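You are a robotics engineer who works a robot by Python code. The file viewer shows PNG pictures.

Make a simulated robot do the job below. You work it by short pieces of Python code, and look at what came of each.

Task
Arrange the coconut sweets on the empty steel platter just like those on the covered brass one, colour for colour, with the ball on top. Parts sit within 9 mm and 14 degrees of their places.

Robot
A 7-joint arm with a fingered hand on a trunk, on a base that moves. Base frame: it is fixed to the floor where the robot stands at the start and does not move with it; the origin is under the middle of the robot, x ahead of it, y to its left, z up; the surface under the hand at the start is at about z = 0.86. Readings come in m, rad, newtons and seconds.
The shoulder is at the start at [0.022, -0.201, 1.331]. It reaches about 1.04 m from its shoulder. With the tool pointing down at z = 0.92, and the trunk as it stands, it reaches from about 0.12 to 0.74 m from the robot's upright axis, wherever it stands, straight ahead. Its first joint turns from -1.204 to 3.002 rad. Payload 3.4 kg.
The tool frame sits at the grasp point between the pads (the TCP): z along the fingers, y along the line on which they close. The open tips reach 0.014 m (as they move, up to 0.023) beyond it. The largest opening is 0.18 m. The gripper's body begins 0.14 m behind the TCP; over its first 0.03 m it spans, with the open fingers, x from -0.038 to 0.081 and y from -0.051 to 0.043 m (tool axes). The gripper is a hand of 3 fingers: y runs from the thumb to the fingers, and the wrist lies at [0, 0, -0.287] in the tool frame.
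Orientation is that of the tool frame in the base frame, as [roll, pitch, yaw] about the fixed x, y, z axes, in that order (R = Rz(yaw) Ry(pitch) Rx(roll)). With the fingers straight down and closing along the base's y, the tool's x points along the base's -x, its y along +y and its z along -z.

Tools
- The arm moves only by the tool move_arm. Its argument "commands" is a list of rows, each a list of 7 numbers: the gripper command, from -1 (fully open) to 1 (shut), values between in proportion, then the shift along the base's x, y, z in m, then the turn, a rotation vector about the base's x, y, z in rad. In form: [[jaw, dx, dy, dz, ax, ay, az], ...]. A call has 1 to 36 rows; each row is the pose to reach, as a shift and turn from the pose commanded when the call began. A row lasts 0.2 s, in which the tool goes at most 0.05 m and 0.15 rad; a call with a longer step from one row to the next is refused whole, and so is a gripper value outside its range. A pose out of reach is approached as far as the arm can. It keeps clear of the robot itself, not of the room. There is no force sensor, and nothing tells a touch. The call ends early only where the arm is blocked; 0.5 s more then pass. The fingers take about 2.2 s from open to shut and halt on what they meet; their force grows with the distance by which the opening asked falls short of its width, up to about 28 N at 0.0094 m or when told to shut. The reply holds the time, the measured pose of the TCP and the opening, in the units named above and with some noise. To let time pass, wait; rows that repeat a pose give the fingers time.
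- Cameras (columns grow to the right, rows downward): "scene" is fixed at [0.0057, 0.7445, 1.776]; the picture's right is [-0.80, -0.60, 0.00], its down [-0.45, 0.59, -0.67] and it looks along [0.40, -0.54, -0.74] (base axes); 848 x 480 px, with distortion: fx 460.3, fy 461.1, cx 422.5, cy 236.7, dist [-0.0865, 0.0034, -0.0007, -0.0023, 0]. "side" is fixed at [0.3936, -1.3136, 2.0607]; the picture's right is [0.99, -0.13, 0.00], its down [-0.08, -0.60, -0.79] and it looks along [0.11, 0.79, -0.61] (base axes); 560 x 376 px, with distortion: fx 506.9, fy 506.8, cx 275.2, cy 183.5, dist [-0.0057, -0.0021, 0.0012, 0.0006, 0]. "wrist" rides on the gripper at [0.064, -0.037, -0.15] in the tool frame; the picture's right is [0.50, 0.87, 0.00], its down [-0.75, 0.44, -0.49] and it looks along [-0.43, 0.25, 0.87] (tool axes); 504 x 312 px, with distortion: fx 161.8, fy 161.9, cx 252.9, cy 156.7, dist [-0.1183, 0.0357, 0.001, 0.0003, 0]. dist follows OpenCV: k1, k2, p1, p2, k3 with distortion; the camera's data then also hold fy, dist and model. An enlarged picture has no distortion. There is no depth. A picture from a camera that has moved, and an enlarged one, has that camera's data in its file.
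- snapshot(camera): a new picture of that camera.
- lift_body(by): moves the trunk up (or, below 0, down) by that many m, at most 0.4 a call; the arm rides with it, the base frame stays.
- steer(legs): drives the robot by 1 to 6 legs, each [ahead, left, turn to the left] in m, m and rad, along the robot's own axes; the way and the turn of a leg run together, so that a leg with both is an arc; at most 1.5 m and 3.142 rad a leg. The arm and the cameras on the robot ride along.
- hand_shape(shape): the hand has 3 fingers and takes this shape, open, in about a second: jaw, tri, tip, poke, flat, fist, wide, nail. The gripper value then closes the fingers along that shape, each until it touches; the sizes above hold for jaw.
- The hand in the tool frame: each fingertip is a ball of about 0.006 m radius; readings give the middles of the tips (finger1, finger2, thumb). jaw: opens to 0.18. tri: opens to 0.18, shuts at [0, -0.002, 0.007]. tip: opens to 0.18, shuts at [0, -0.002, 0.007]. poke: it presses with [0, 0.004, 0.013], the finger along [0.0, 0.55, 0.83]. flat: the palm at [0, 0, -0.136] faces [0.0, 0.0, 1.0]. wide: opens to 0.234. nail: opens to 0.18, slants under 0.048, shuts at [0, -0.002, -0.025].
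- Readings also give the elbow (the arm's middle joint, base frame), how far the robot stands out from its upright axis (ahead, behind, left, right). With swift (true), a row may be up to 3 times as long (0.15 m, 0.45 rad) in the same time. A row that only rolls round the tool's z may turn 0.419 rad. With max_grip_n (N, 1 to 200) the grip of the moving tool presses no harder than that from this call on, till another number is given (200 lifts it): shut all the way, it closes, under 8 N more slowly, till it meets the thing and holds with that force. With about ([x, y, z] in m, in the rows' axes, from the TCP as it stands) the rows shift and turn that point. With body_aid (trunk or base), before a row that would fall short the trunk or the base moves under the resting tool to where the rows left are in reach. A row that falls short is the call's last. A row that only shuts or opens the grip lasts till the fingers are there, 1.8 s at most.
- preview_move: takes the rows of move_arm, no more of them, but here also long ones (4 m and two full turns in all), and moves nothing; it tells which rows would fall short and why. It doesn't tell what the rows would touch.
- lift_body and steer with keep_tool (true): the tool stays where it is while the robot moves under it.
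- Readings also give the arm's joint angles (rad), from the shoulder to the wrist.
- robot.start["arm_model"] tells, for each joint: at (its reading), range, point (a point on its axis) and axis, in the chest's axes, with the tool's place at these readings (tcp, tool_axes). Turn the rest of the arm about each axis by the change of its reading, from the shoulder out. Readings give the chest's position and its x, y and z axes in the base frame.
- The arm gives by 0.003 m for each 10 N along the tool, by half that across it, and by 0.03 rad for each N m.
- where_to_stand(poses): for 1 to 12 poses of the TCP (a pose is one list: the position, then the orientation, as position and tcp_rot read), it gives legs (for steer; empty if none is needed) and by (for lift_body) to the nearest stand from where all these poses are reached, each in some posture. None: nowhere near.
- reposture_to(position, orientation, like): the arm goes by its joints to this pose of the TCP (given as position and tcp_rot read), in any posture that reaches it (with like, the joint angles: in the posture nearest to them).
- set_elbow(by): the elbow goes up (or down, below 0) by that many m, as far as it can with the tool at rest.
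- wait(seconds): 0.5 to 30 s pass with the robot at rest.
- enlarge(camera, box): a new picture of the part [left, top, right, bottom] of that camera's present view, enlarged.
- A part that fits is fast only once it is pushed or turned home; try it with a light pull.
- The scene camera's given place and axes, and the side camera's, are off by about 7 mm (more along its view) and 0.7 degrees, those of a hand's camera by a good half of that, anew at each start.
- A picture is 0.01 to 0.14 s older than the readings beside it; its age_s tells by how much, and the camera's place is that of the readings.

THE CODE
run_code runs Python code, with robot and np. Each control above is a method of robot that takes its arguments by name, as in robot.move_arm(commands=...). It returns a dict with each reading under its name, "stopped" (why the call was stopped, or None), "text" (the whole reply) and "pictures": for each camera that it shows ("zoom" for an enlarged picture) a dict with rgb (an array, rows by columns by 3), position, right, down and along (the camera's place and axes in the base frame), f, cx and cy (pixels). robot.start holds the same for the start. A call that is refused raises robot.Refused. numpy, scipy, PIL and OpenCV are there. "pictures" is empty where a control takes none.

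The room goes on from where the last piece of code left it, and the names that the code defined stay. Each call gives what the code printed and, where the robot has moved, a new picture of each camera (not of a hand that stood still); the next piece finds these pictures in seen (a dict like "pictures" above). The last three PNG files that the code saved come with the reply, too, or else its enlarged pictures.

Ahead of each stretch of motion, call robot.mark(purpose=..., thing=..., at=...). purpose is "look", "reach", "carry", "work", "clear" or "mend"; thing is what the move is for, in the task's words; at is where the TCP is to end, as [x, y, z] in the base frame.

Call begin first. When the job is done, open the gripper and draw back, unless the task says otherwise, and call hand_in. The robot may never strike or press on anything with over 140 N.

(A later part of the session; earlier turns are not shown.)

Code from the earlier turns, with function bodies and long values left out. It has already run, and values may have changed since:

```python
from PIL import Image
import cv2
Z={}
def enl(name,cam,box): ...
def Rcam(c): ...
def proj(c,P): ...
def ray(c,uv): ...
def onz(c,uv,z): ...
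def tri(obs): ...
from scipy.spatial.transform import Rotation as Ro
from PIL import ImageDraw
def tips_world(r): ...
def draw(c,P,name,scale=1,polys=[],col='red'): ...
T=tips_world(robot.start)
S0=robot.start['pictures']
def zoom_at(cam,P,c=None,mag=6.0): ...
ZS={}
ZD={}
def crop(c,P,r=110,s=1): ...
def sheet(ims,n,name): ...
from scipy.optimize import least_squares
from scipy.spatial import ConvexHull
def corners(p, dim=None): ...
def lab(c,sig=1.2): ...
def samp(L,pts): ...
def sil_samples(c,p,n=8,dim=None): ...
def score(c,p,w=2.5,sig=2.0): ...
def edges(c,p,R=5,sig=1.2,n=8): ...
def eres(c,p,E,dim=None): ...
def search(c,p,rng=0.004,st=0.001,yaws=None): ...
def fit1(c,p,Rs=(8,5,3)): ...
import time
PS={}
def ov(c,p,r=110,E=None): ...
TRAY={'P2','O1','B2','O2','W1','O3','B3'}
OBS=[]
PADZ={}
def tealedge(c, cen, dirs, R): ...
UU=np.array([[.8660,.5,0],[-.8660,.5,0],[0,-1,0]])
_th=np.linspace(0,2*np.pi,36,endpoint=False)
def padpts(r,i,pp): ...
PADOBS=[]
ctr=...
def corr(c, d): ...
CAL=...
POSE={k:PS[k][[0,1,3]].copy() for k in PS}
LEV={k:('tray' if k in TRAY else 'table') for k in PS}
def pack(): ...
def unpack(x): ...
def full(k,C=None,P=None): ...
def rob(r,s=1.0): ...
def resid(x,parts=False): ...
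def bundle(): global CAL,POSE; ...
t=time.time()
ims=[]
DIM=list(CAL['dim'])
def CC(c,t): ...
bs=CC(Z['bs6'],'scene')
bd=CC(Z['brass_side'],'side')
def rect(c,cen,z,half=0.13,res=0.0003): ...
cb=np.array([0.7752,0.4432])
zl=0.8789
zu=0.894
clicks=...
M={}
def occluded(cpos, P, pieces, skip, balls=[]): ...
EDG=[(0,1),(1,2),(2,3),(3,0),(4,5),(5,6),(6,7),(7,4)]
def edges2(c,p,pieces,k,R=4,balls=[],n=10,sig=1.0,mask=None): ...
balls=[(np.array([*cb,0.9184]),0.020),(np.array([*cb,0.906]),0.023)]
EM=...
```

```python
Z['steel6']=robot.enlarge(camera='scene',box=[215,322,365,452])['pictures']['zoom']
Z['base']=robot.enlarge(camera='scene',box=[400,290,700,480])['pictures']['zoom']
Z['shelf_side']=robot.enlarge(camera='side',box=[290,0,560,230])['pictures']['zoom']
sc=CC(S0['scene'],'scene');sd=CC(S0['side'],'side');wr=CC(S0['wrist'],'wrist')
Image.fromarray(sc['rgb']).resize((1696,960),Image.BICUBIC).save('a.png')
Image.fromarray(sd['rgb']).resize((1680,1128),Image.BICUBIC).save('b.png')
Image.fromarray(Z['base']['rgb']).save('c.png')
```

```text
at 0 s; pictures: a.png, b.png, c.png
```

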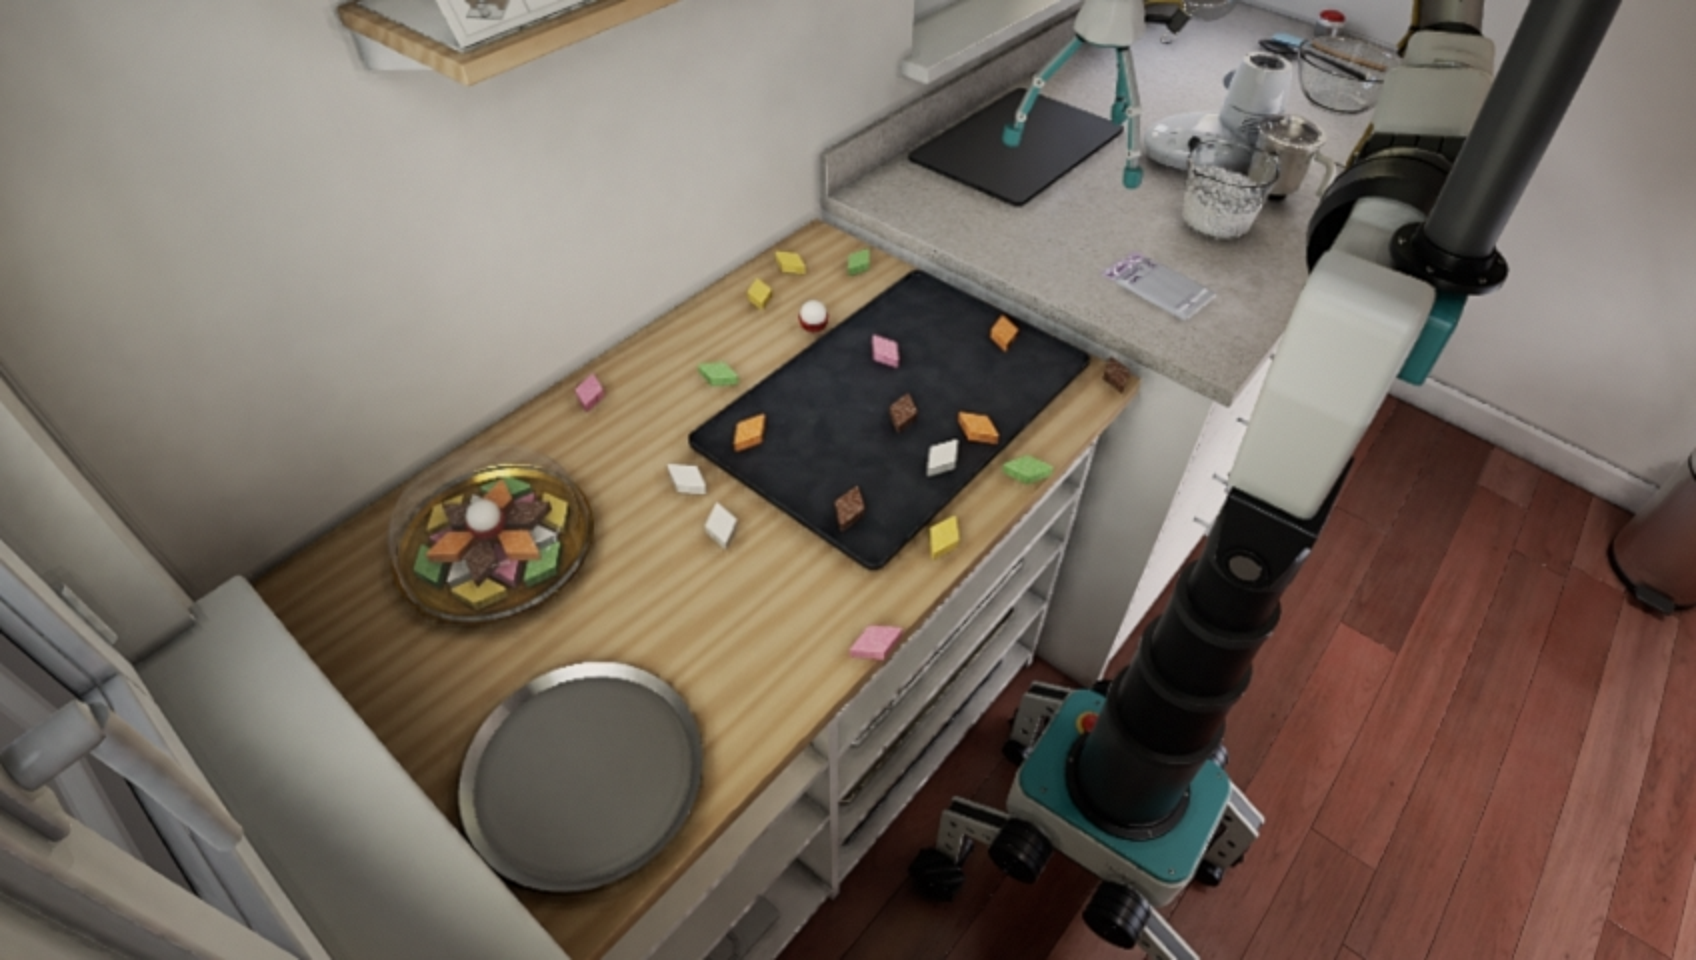

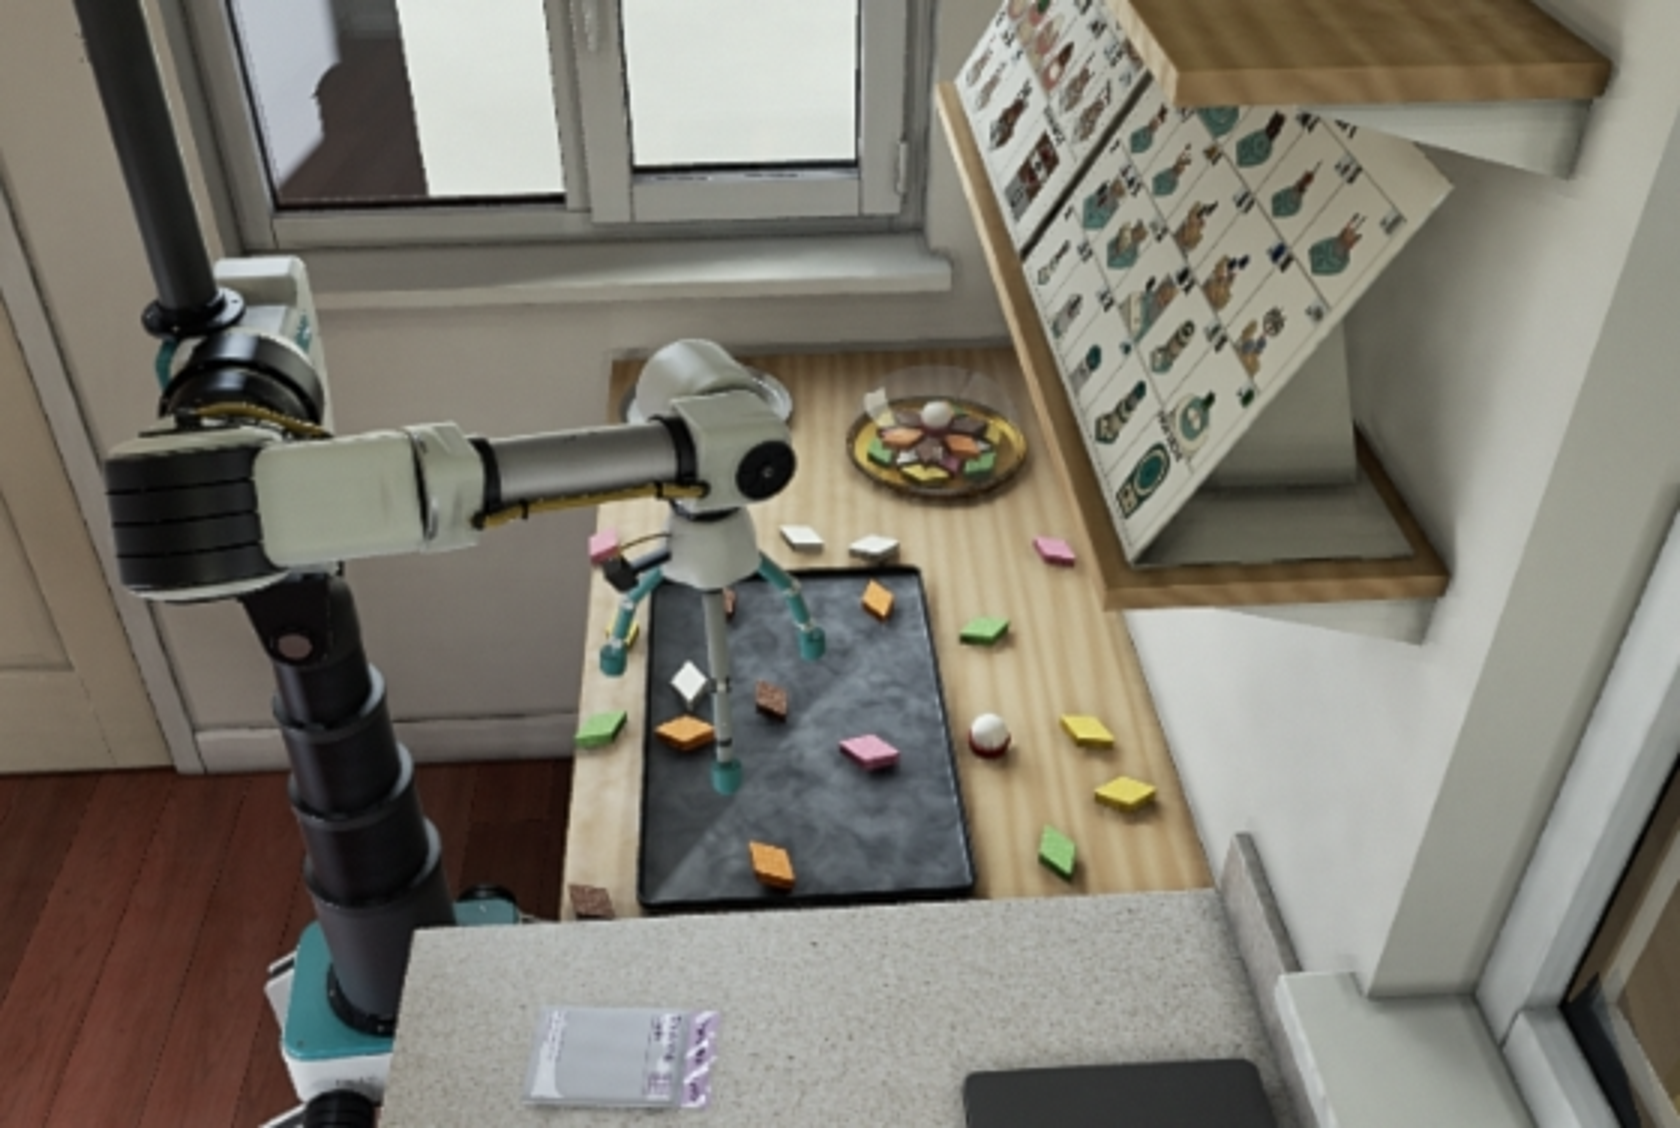

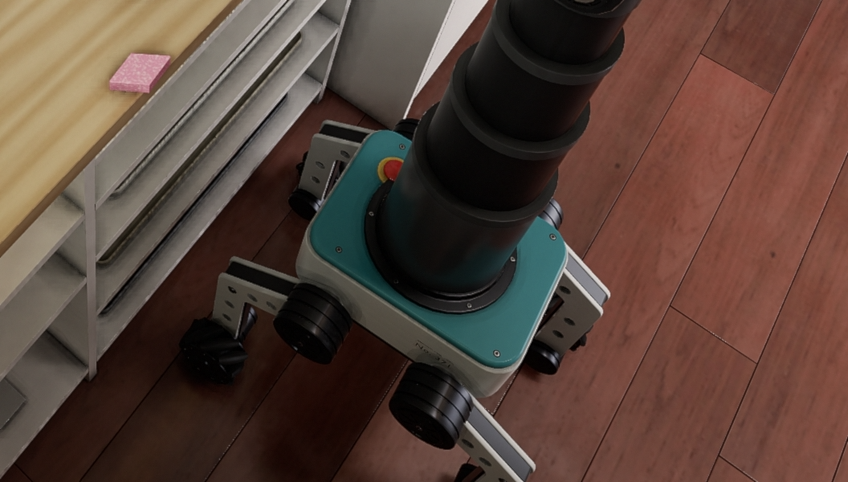

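```python
def s2(u,v):return [(u+.5)/2-.5,(v+.5)/2-.5]
def s3(u,v):return [(u+.5)/3-.5,(v+.5)/3-.5]
print('shelf far-left front top',tri([(sc,s2(462,66)),(sd,s3(940,84))]))
print('shelf far-left front bottom',onz(sc,s2(470,85),1.33))
print('sill corner top',tri([(sc,s2(240,576)),(sd,s3(950,262))]))
print('counter corner top',tri([(sc,s2(1229,388)),(sd,s3(415,931))]))
print('counter back corner top',tri([(sc,s2(830,202)),(sd,s3(1222,890))]))
print('table corners',onz(sc,[s2(1142,378),s2(590,958),s2(820,220),s2(250,580)],0.86),onz(sd,[s3(612,360),s3(1010,348)],.86))
print('floor: shelf unit feet',onz(sc,[s2(832,895),s2(1030,665),s2(1100,682),s2(935,895)],0.0))
print('wheel',onz(sc,[s2(937,872)],0.05),'leg',onz(sc,[s2(950,800),s2(1030,685)],0.22))
print('wall base',onz(sd,[s3(200,768),s3(560,757)],0.0))
print('tray',onz(sc,[s2(688,437),s2(875,570),s2(1092,356),s2(918,269)],0.872))
# steel platter circles
st=CC(Z['steel6'],'scene')
Image.fromarray(rect(st,np.array([0.43,0.55]),0.864,0.15,0.0003)).save('a.png')
Image.fromarray(st['rgb']).resize((1696,964),Image.BICUBIC).save('b.png')
ims=[]
for c in(CC(ZS['ball'],'scene'),CC(ZD['ball'],'side')):
    u,v=proj(c,[.724,-.142,.88])[0];print(int(u)-70,int(v)-70);ims.append(Image.fromarray(c['rgb']).crop((int(u)-70,int(v)-70,int(u)+70,int(v)+70)).resize((700,700),Image.BICUBIC))
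sheet(ims,2,'c.png')
```

```text
shelf far-left front top (array([0.7317, 0.3195, 1.4395]), [np.float64(0.0005075940608725811), np.float64(0.0005075940608724217)])
shelf far-left front bottom [[0.9171 0.2081 1.33  ]]
sill corner top (array([0.8332, 0.6902, 1.0228]), [np.float64(0.006675304232034554), np.float64(0.0066753042320346675)])
counter corner top (array([ 0.1278, -0.3504,  0.9015]), [np.float64(0.005358549228720979), np.float64(0.005358549228720997)])
counter back corner top (array([ 0.8934, -0.4   ,  0.8927]), [np.float64(0.004462026462252036), np.float64(0.004462026462251909)])
table corners [[ 0.2547 -0.34    0.86  ]
 [ 0.3227  0.7081  0.86  ]
 [ 0.898  -0.3816  0.86  ]
 [ 0.9841  0.6724  0.86  ]] [[0.3265 0.7611 0.86  ]
 [0.9462 0.715  0.86  ]]
floor: shelf unit feet [[ 0.3443  0.3208  0.    ]
 [ 0.2918 -0.3303 -0.    ]
 [ 0.1462 -0.3842  0.    ]
 [ 0.1896  0.2064  0.    ]]
wheel [[0.2044 0.1845 0.05  ]] leg [[ 0.235   0.1218  0.22  ]
 [ 0.2345 -0.1592  0.22  ]]
wall base [[-0.5163  0.8382  0.    ]
 [ 0.1549  0.7777  0.    ]]
tray [[ 0.7025  0.1656  0.872 ]
 [ 0.3665  0.194   0.872 ]
 [ 0.3336 -0.3251  0.872 ]
 [ 0.666  -0.349   0.872 ]]
354 181
211 121
at 0 s; pictures: a.png, b.png, c.png
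```

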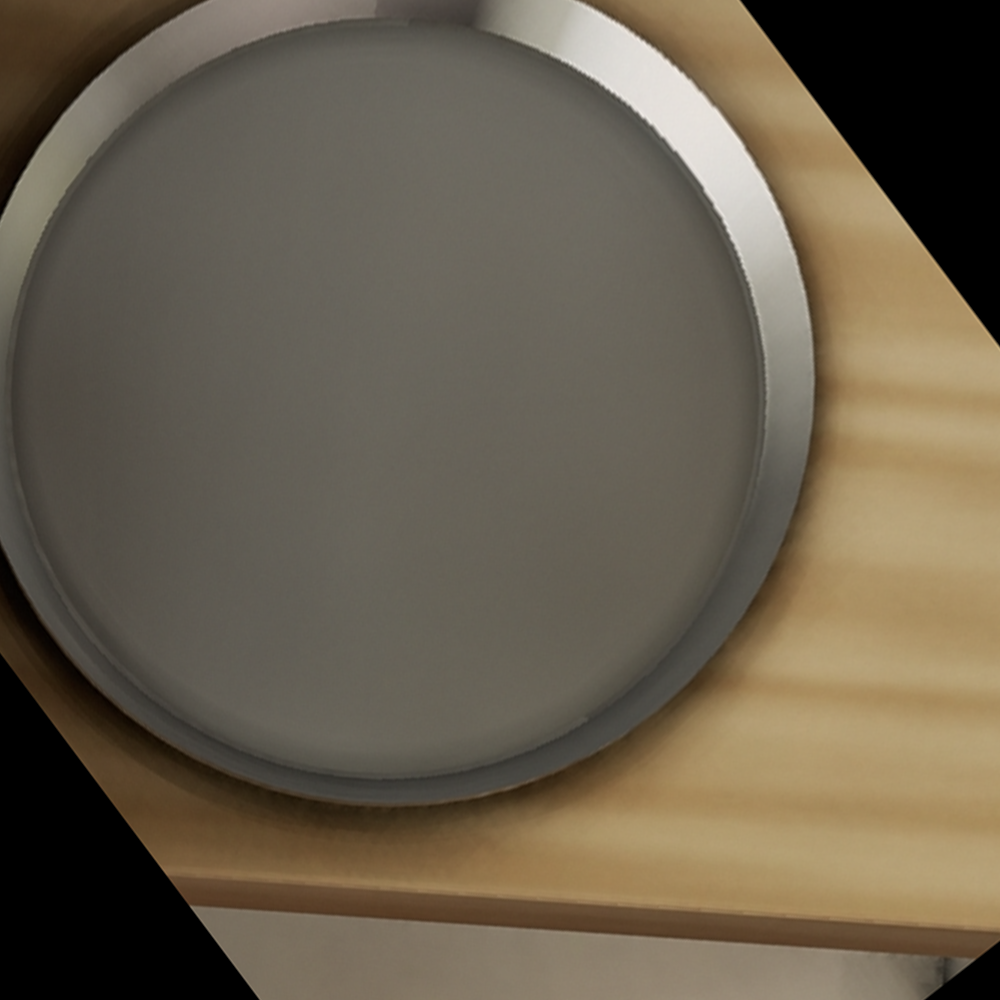

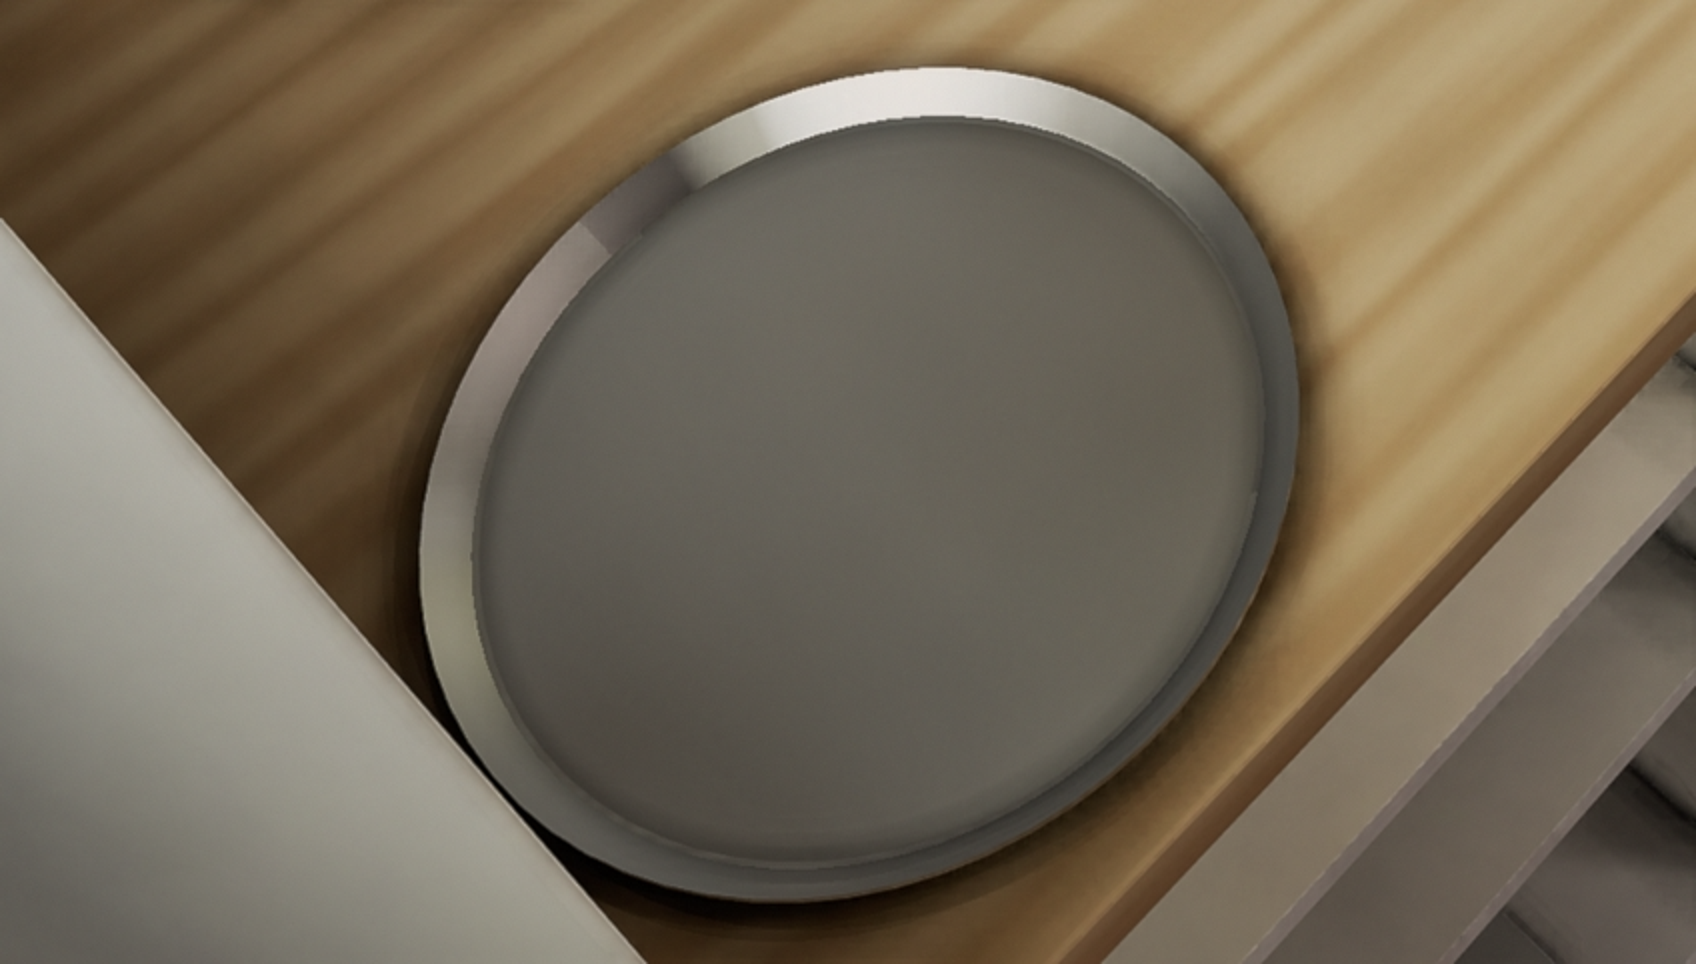

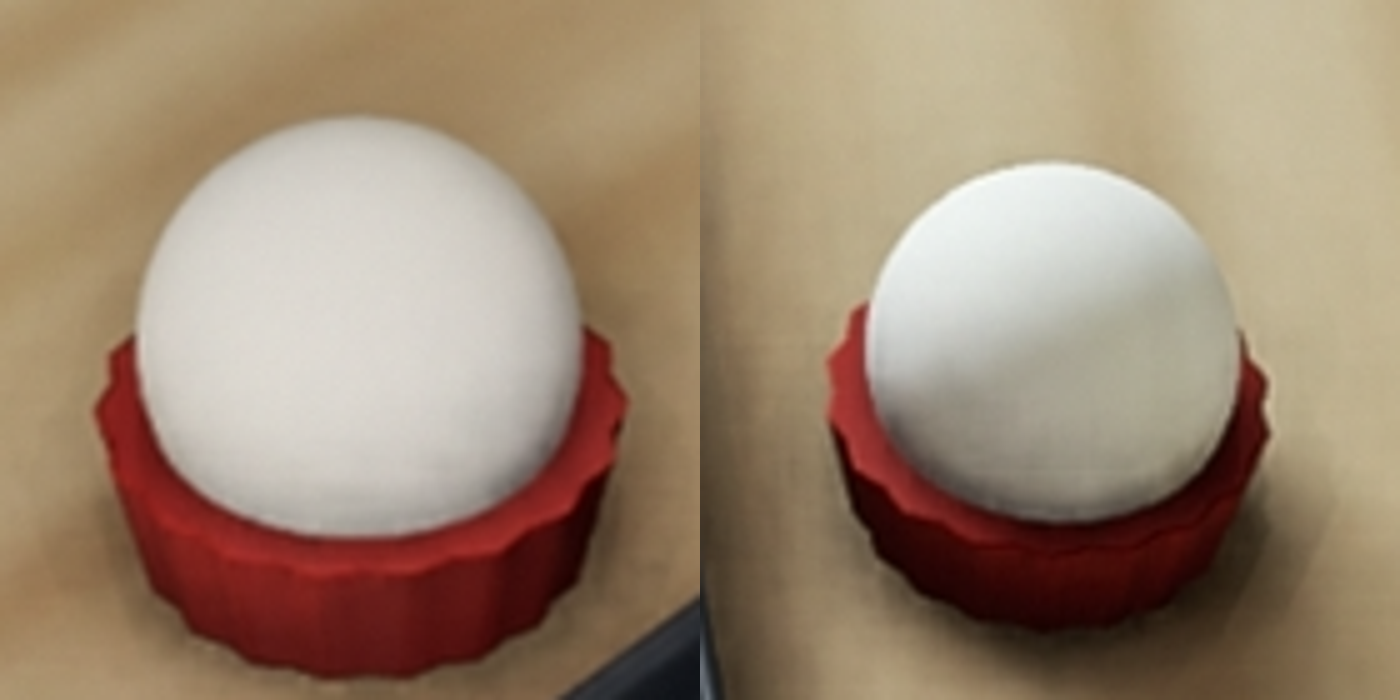

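```python
def circ_edges(c,cen,r,z,R=6,angs=None,sig=1.0):
    L=lab(c,sig);out=[];ts=np.arange(-R-1,R+1.01,.25)
    for a in (angs if angs is not None else np.radians(np.arange(0,360,4))):
        P=proj(c,[[cen[0]+rr*np.cos(aa),cen[1]+rr*np.sin(aa),z] for rr,aa in((r,a),(r,a+.01))]);Tn=P[1]-P[0];Tn/=np.linalg.norm(Tn);N=np.array([Tn[1],-Tn[0]])
        if not(R+3<P[0,0]<L.shape[1]-R-3 and R+3<P[0,1]<L.shape[0]-R-3): continue
        pr=np.mean([samp(L,P[0]+o*Tn+ts[:,None]*N) for o in(-2,0,2)],0);g=np.linalg.norm(pr[8:]-pr[:-8],axis=1);m=g.argmax()
        if 0<m<len(g)-1 and g[m]>5: out.append(P[0]+ts[m+4]*N)
    return np.array(out)
def circ_fit(c,cen,r,z,Rs=(8,4,3),**kw):
    x=np.r_[cen,r]
    for R in Rs:
        E=circ_edges(c,x[:2],x[2],z,R,**kw);W=onz(c,E,z)[:,:2]
        rr=least_squares(lambda x:np.linalg.norm(W-x[:2],axis=1)-x[2],x,loss='cauchy',f_scale=.0003);x=rr.x
    return x,np.median(abs(rr.fun)),len(E)
print('floor',circ_fit(st,[.4605,.5835],.1135,.864))
for zz in(.870,.872,.874,.876): print('rim',zz,circ_fit(st,[.4605,.5835],.125,zz))
for zz in(.870,.872,.874,.876): print('brass rim',zz,circ_fit(bs,cb,.125,zz,Rs=(5,3),angs=np.radians(np.arange(150,300,3))))
# ball
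cs_=CC(ZS['ball'],'scene');cd_=CC(ZD['ball'],'side')
f5=lambda u,v,o:[(u+.5)/5-.5+o[0],(v+.5)/5-.5+o[1]]
B,e=tri([(cs_,f5(360,337,(354,181))),(cd_,f5(353,348,(211,121)))]);print('ball',B,e,'r',223/5/cs_['f']*((B-cs_['position'])@cs_['along']),187/5/cd_['f']*((B-cd_['position'])@cd_['along']))
def ringp(cen,r,z): return np.c_[cen[0]+r*np.cos(_th),cen[1]+r*np.sin(_th),np.full(36,z)]
ims=[]
for c,o in((cs_,(354,181)),(cd_,(211,121))):
    ims.append(draw(c,None,None,5,polys=[ringp(B,.0205,.860),ringp(B,.0235,.876)]).crop((o[0]*5,o[1]*5,o[0]*5+700,o[1]*5+700)))
sheet(ims,2,'c.png')
```

```text
floor (array([0.4606, 0.5845, 0.1142]), np.float64(9.924626673250836e-05), 77)
rim 0.87 (array([0.4624, 0.5838, 0.1263]), np.float64(0.00019008463706027268), 88)
rim 0.872 (array([0.4614, 0.5841, 0.126 ]), np.float64(0.0002016654946282448), 88)
rim 0.874 (array([0.4604, 0.5844, 0.1257]), np.float64(0.0001927384632354201), 88)
rim 0.876 (array([0.4594, 0.5848, 0.1254]), np.float64(0.0001833352978944658), 88)
brass rim 0.87 (array([0.7759, 0.4426, 0.1251]), np.float64(0.00010900334380567478), 46)
brass rim 0.872 (array([0.7743, 0.4433, 0.1249]), np.float64(0.00010738482265423149), 46)
brass rim 0.874 (array([0.7725, 0.4439, 0.1246]), np.float64(0.0001542767462276995), 45)
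brass rim 0.876 (array([0.7713, 0.442 , 0.1224]), np.float64(0.00026852561817484327), 40)
ball [ 0.7238 -0.1425  0.8817] [np.float64(7.881764814741003e-05), np.float64(7.881764814757715e-05)] r 0.0199970761257373 0.02006374185801475
at 0 s; pictures: c.png
```

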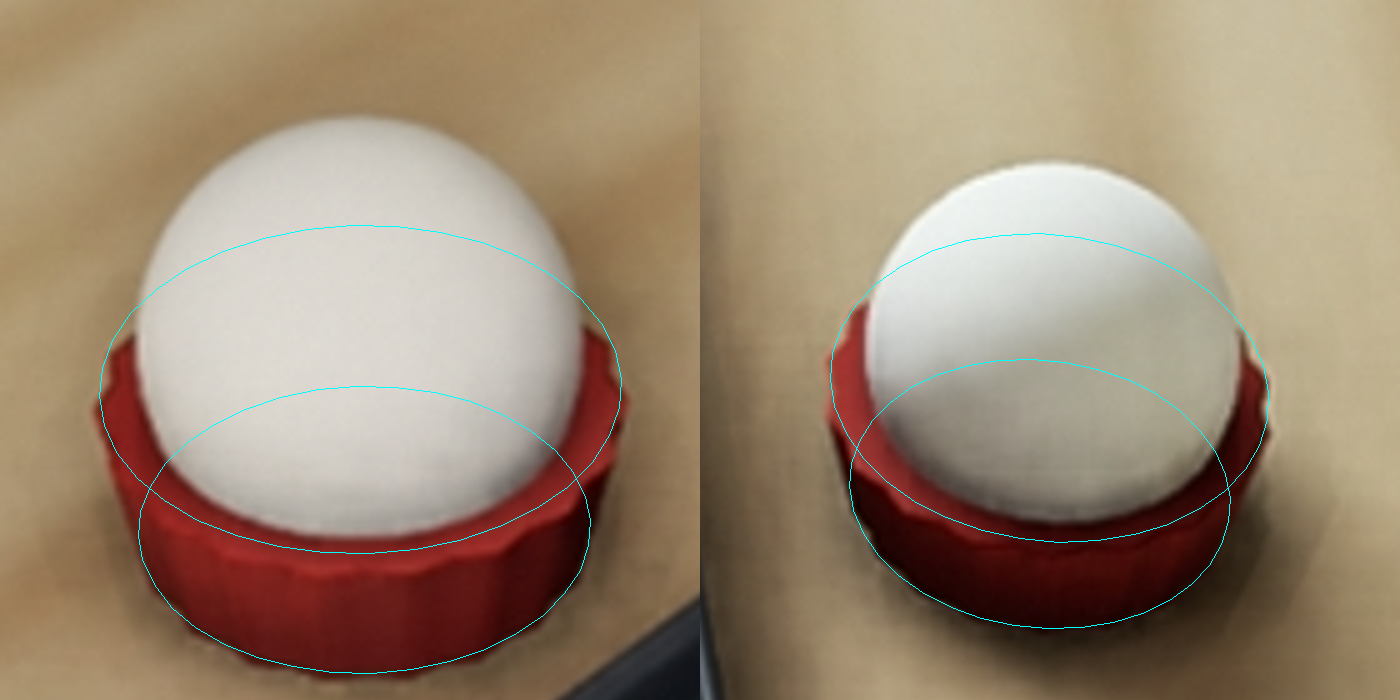

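```python
CP=np.array([0.4606,0.5845]);BALL=B.copy()
Z['sill_side']=robot.enlarge(camera='side',box=[200,60,340,154])['pictures']['zoom']
Z['sill_scene']=robot.enlarge(camera='scene',box=[60,270,300,480])['pictures']['zoom']
Z['rob_side']=robot.enlarge(camera='side',box=[20,60,300,270])['pictures']['zoom']
Image.fromarray(Z['sill_side']['rgb']).resize((1120,752),Image.BICUBIC).save('a.png')
Image.fromarray(Z['sill_scene']['rgb']).save('b.png')
Image.fromarray(Z['rob_side']['rgb']).resize((1120,752),Image.BICUBIC).save('c.png')
AM=robot.start['arm_model'];Q0=np.array(AM['at']);AX=np.array(AM['axis']);AX/=np.linalg.norm(AX,axis=1)[:,None];PT=np.array(AM['point']);RNG=np.array(AM['range'])
print(robot.start['chest axes'],AM['tool_axes'])
print(np.array(robot.start['chest position'])+np.array(AM['tcp'])@np.array(robot.start['chest axes']))
print(np.array(robot.start['chest position'])+np.array(robot.start['chest axes'])@np.array(AM['tcp']))
print(np.array(robot.start['chest position'])+PT@np.array(robot.start['chest axes']))
```

```text
[[1.0, 0.0, -0.0083], [0.0, 1.0, 0.0055], [0.0083, -0.0055, 1.0]] [[-1.0, 0.0013, -0.0097], [0.0014, 0.9999, -0.01], [0.0097, -0.01, -0.9999]]
[ 0.4197 -0.3532  1.1802]
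[ 0.4221 -0.3548  1.191 ]
[[ 0.0223 -0.1261  1.3307]
 [ 0.0223 -0.201   1.3307]
 [ 0.0393 -0.299   1.3892]
 [ 0.1106 -0.5235  1.524 ]
 [ 0.2271 -0.5049  1.5162]
 [ 0.4193 -0.3519  1.4674]
 [ 0.4193 -0.3522  1.4125]]
at 0 s; pictures: a.png, b.png, c.png
```

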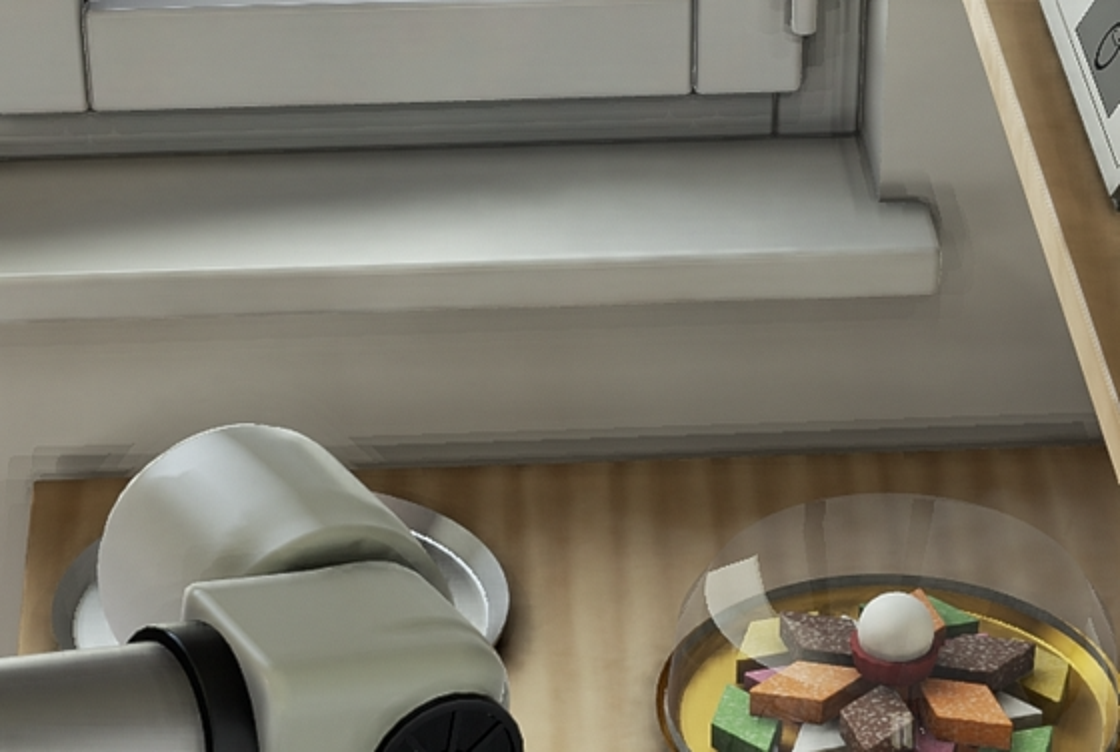

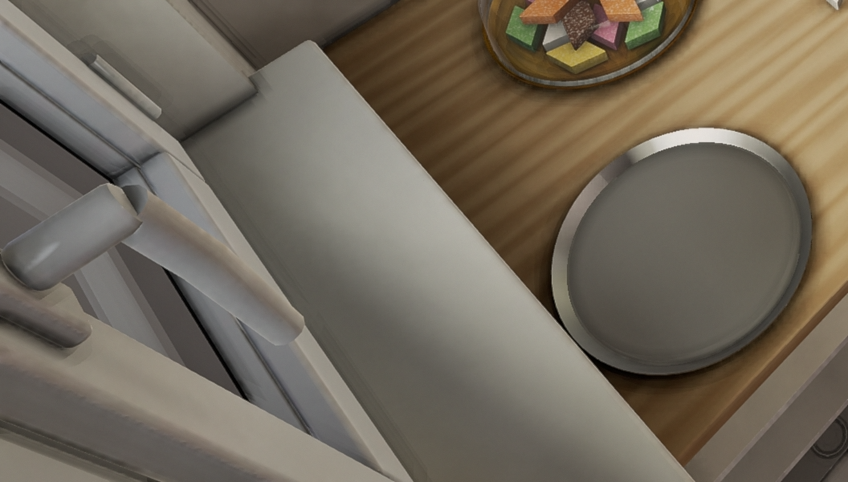

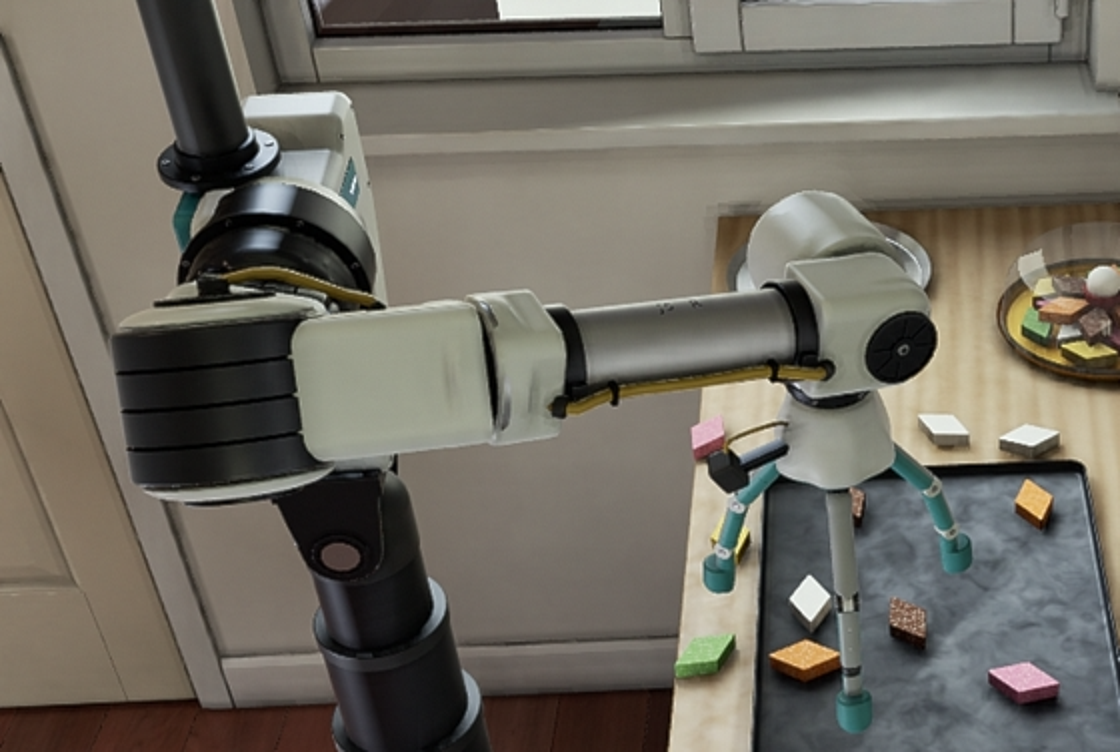

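```python
a_=CC(Z['sill_scene'],'scene');b_=CC(Z['sill_side'],'side')
print(tri([(a_,[314,41]),(b_,s2(936,247))]))
for zz in(1.0,1.01,1.02,1.03): print(zz,onz(a_,[[314,41],[500,257],[690,478]],zz)[:,:2].ravel(),onz(b_,[s2(936,247),s2(400,265),s2(10,274)],zz)[:,:2].ravel())
def down(yaw): return [np.pi,0,yaw]
for nm,ps in [('platter',[[.46,.66,.89],[.54,.58,.89],[.38,.58,.89]]),('far',[[.88,.183,.89],[.85,-.24,.89]]),('all',[[.46,.66,.89],[.54,.6,.89],[.88,.183,.89],[.85,-.24,.89],[.286,-.314,.89],[.758,-.31,.89]])]:
    r=robot.where_to_stand(poses=[p+down(np.pi) for p in ps]);print(nm,r['text'])
```

```text
(array([0.839 , 0.6865, 1.0089]), [np.float64(0.002652344822101254), np.float64(0.0026523448221013666)])
1.0 [0.8449 0.6853 0.5087 0.7088 0.258  0.7264] [0.8455 0.7077 0.5435 0.7264 0.3266 0.7447]
1.01 [0.8341 0.6861 0.5022 0.7092 0.2548 0.7266] [0.8411 0.6886 0.542  0.7071 0.3272 0.7253]
1.02 [0.8232 0.6868 0.4957 0.7097 0.2515 0.7269] [0.8368 0.6696 0.5406 0.6879 0.3278 0.7058]
1.03 [0.8124 0.6876 0.4892 0.7101 0.2482 0.7271] [0.8325 0.6505 0.5391 0.6686 0.3283 0.6864]
platter legs: [[0.0, 0.45, 0.0]]
by: -0.1
far legs: [[0.0, 0.0, 1.047]]
by: -0.3
all legs: [[0.0, 0.075, 0.0], [0.0, 0.0, 1.047]]
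by: -0.3
at 0 s; pictures: scene, wrist, side
```

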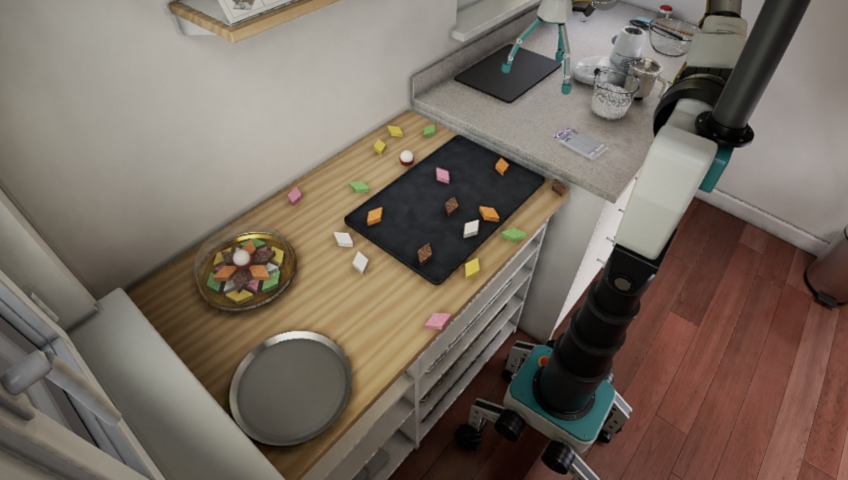

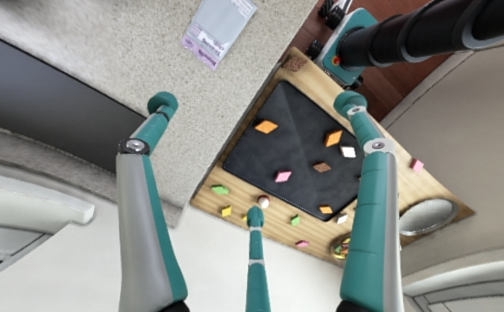

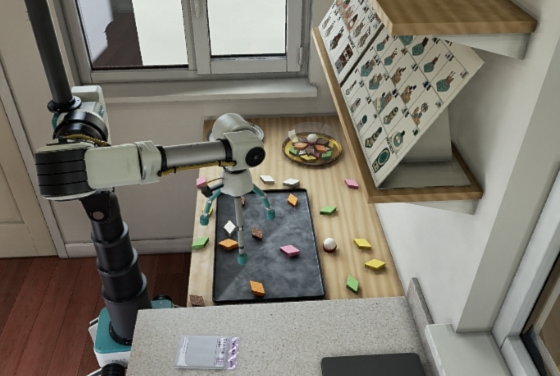

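```python
p0=np.array(robot.start['position'])
for x,y in [(0.74,-.2),(0.8,-.2),(0.86,-.2),(0.92,-.2),(1.0,-.2),(1.08,-.2),(0.88,.18),(0.46,.45),(0.46,.66)]:
    d=np.array([x,y,0.89])-p0
    r=robot.preview_move(commands=[[0,*d,0,0,0]]);print(x,y,r['text'].replace('\n',' | '))
```

```text
0.74 -0.2 would fall short: row 1 (row 1: joint 1, 2 at its end (1 is at the shoulder); short by 0.162 m and 0.0 rad; another posture of the arm reaches the last pose; with body_aid the robot looks for a place from which the rows are in reach) | fingertips at the last pose, as now bent (base frame): [[0.656, -0.151, 0.885], [0.822, -0.151, 0.885], [0.739, -0.295, 0.885]]
0.8 -0.2 would fall short: row 1 (row 1: joint 1, 2 at its end (1 is at the shoulder); short by 0.211 m and 0.0 rad; the last pose is in reach with the trunk moved by -0.15 m; with body_aid the robot looks for a place from which the rows are in reach) | fingertips at the last pose, as now bent (base frame): [[0.716, -0.151, 0.885], [0.882, -0.151, 0.885], [0.799, -0.295, 0.885]]
0.86 -0.2 would fall short: row 1 (row 1: joint 1, 2 at its end (1 is at the shoulder); short by 0.26 m and 0.0 rad; the last pose is in reach with the trunk moved by -0.35 m; with body_aid the robot looks for a place from which the rows are in reach) | fingertips at the last pose, as now bent (base frame): [[0.776, -0.151, 0.885], [0.942, -0.151, 0.885], [0.859, -0.295, 0.885]]
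0.92 -0.2 would fall short: row 1 (row 1: joint 1, 2 at its end (1 is at the shoulder); short by 0.312 m and 0.0 rad; no clear posture reaches the last pose from here; it does with the base 0.2 m ahead and 0.0 to the left and the trunk moved by -0.15; with body_aid the robot looks for a place from which the rows are in reach) | fingertips at the last pose, as now bent (base frame): [[0.836, -0.151, 0.885], [1.002, -0.151, 0.885], [0.919, -0.295, 0.885]]
1.0 -0.2 would fall short: row 1 (row 1: joint 1, 2 at its end (1 is at the shoulder); short by 0.382 m and 0.0 rad; no clear posture reaches the last pose from here; it does with the base 0.3 m ahead and 0.0 to the left; with body_aid the robot looks for a place from which the rows are in reach) | fingertips at the last pose, as now bent (base frame): [[0.916, -0.151, 0.885], [1.082, -0.151, 0.885], [0.999, -0.295, 0.885]]
1.08 -0.2 would fall short: row 1 (row 1: joint 1, 2 at its end (1 is at the shoulder); short by 0.455 m and 0.0 rad; no clear posture reaches the last pose from here; it does with the base 0.3 m ahead and 0.0 to the left and the trunk moved by -0.3; with body_aid the robot looks for a place from which the rows are in reach) | fingertips at the last pose, as now bent (base frame): [[0.996, -0.151, 0.885], [1.162, -0.151, 0.885], [1.079, -0.295, 0.885]]
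0.88 0.18 would fall short: row 1 (row 1: joint 1, 2 at its end (1 is at the shoulder); short by 0.477 m and 0.0 rad; no clear posture reaches the last pose from here; it does with the base 0.141 m ahead and 0.141 to the left and the trunk moved by -0.3; with body_aid the robot looks for a place from which the rows are in reach) | fingertips at the last pose, as now bent (base frame): [[0.796, 0.229, 0.885], [0.962, 0.229, 0.885], [0.879, 0.085, 0.885]]
0.46 0.45 would fall short: row 1 (row 1: joint 1, 2 at its end (1 is at the shoulder); short by 0.539 m and 0.0 rad; no clear posture reaches the last pose from here; it does with the base 0.141 m ahead and 0.141 to the left; it does with the tool turned by [0.524, 0.0, 0.0] rad about the base axes; with body_aid the robot looks for a place from which the rows are in reach) | fingertips at the last pose, as now bent (base frame): [[0.376, 0.499, 0.885], [0.542, 0.499, 0.885], [0.459, 0.355, 0.885]]
0.46 0.66 would fall short: row 1 (row 1: joint 1, 2 at its end (1 is at the shoulder); short by 0.741 m and 0.0 rad; no clear posture reaches the last pose from here; it does with the base 0.0 m ahead and 0.45 to the left; with body_aid the robot looks for a place from which the rows are in reach) | fingertips at the last pose, as now bent (base frame): [[0.376, 0.709, 0.885], [0.542, 0.709, 0.885], [0.459, 0.565, 0.885]]
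at 0 s; pictures: scene, wrist, side
```

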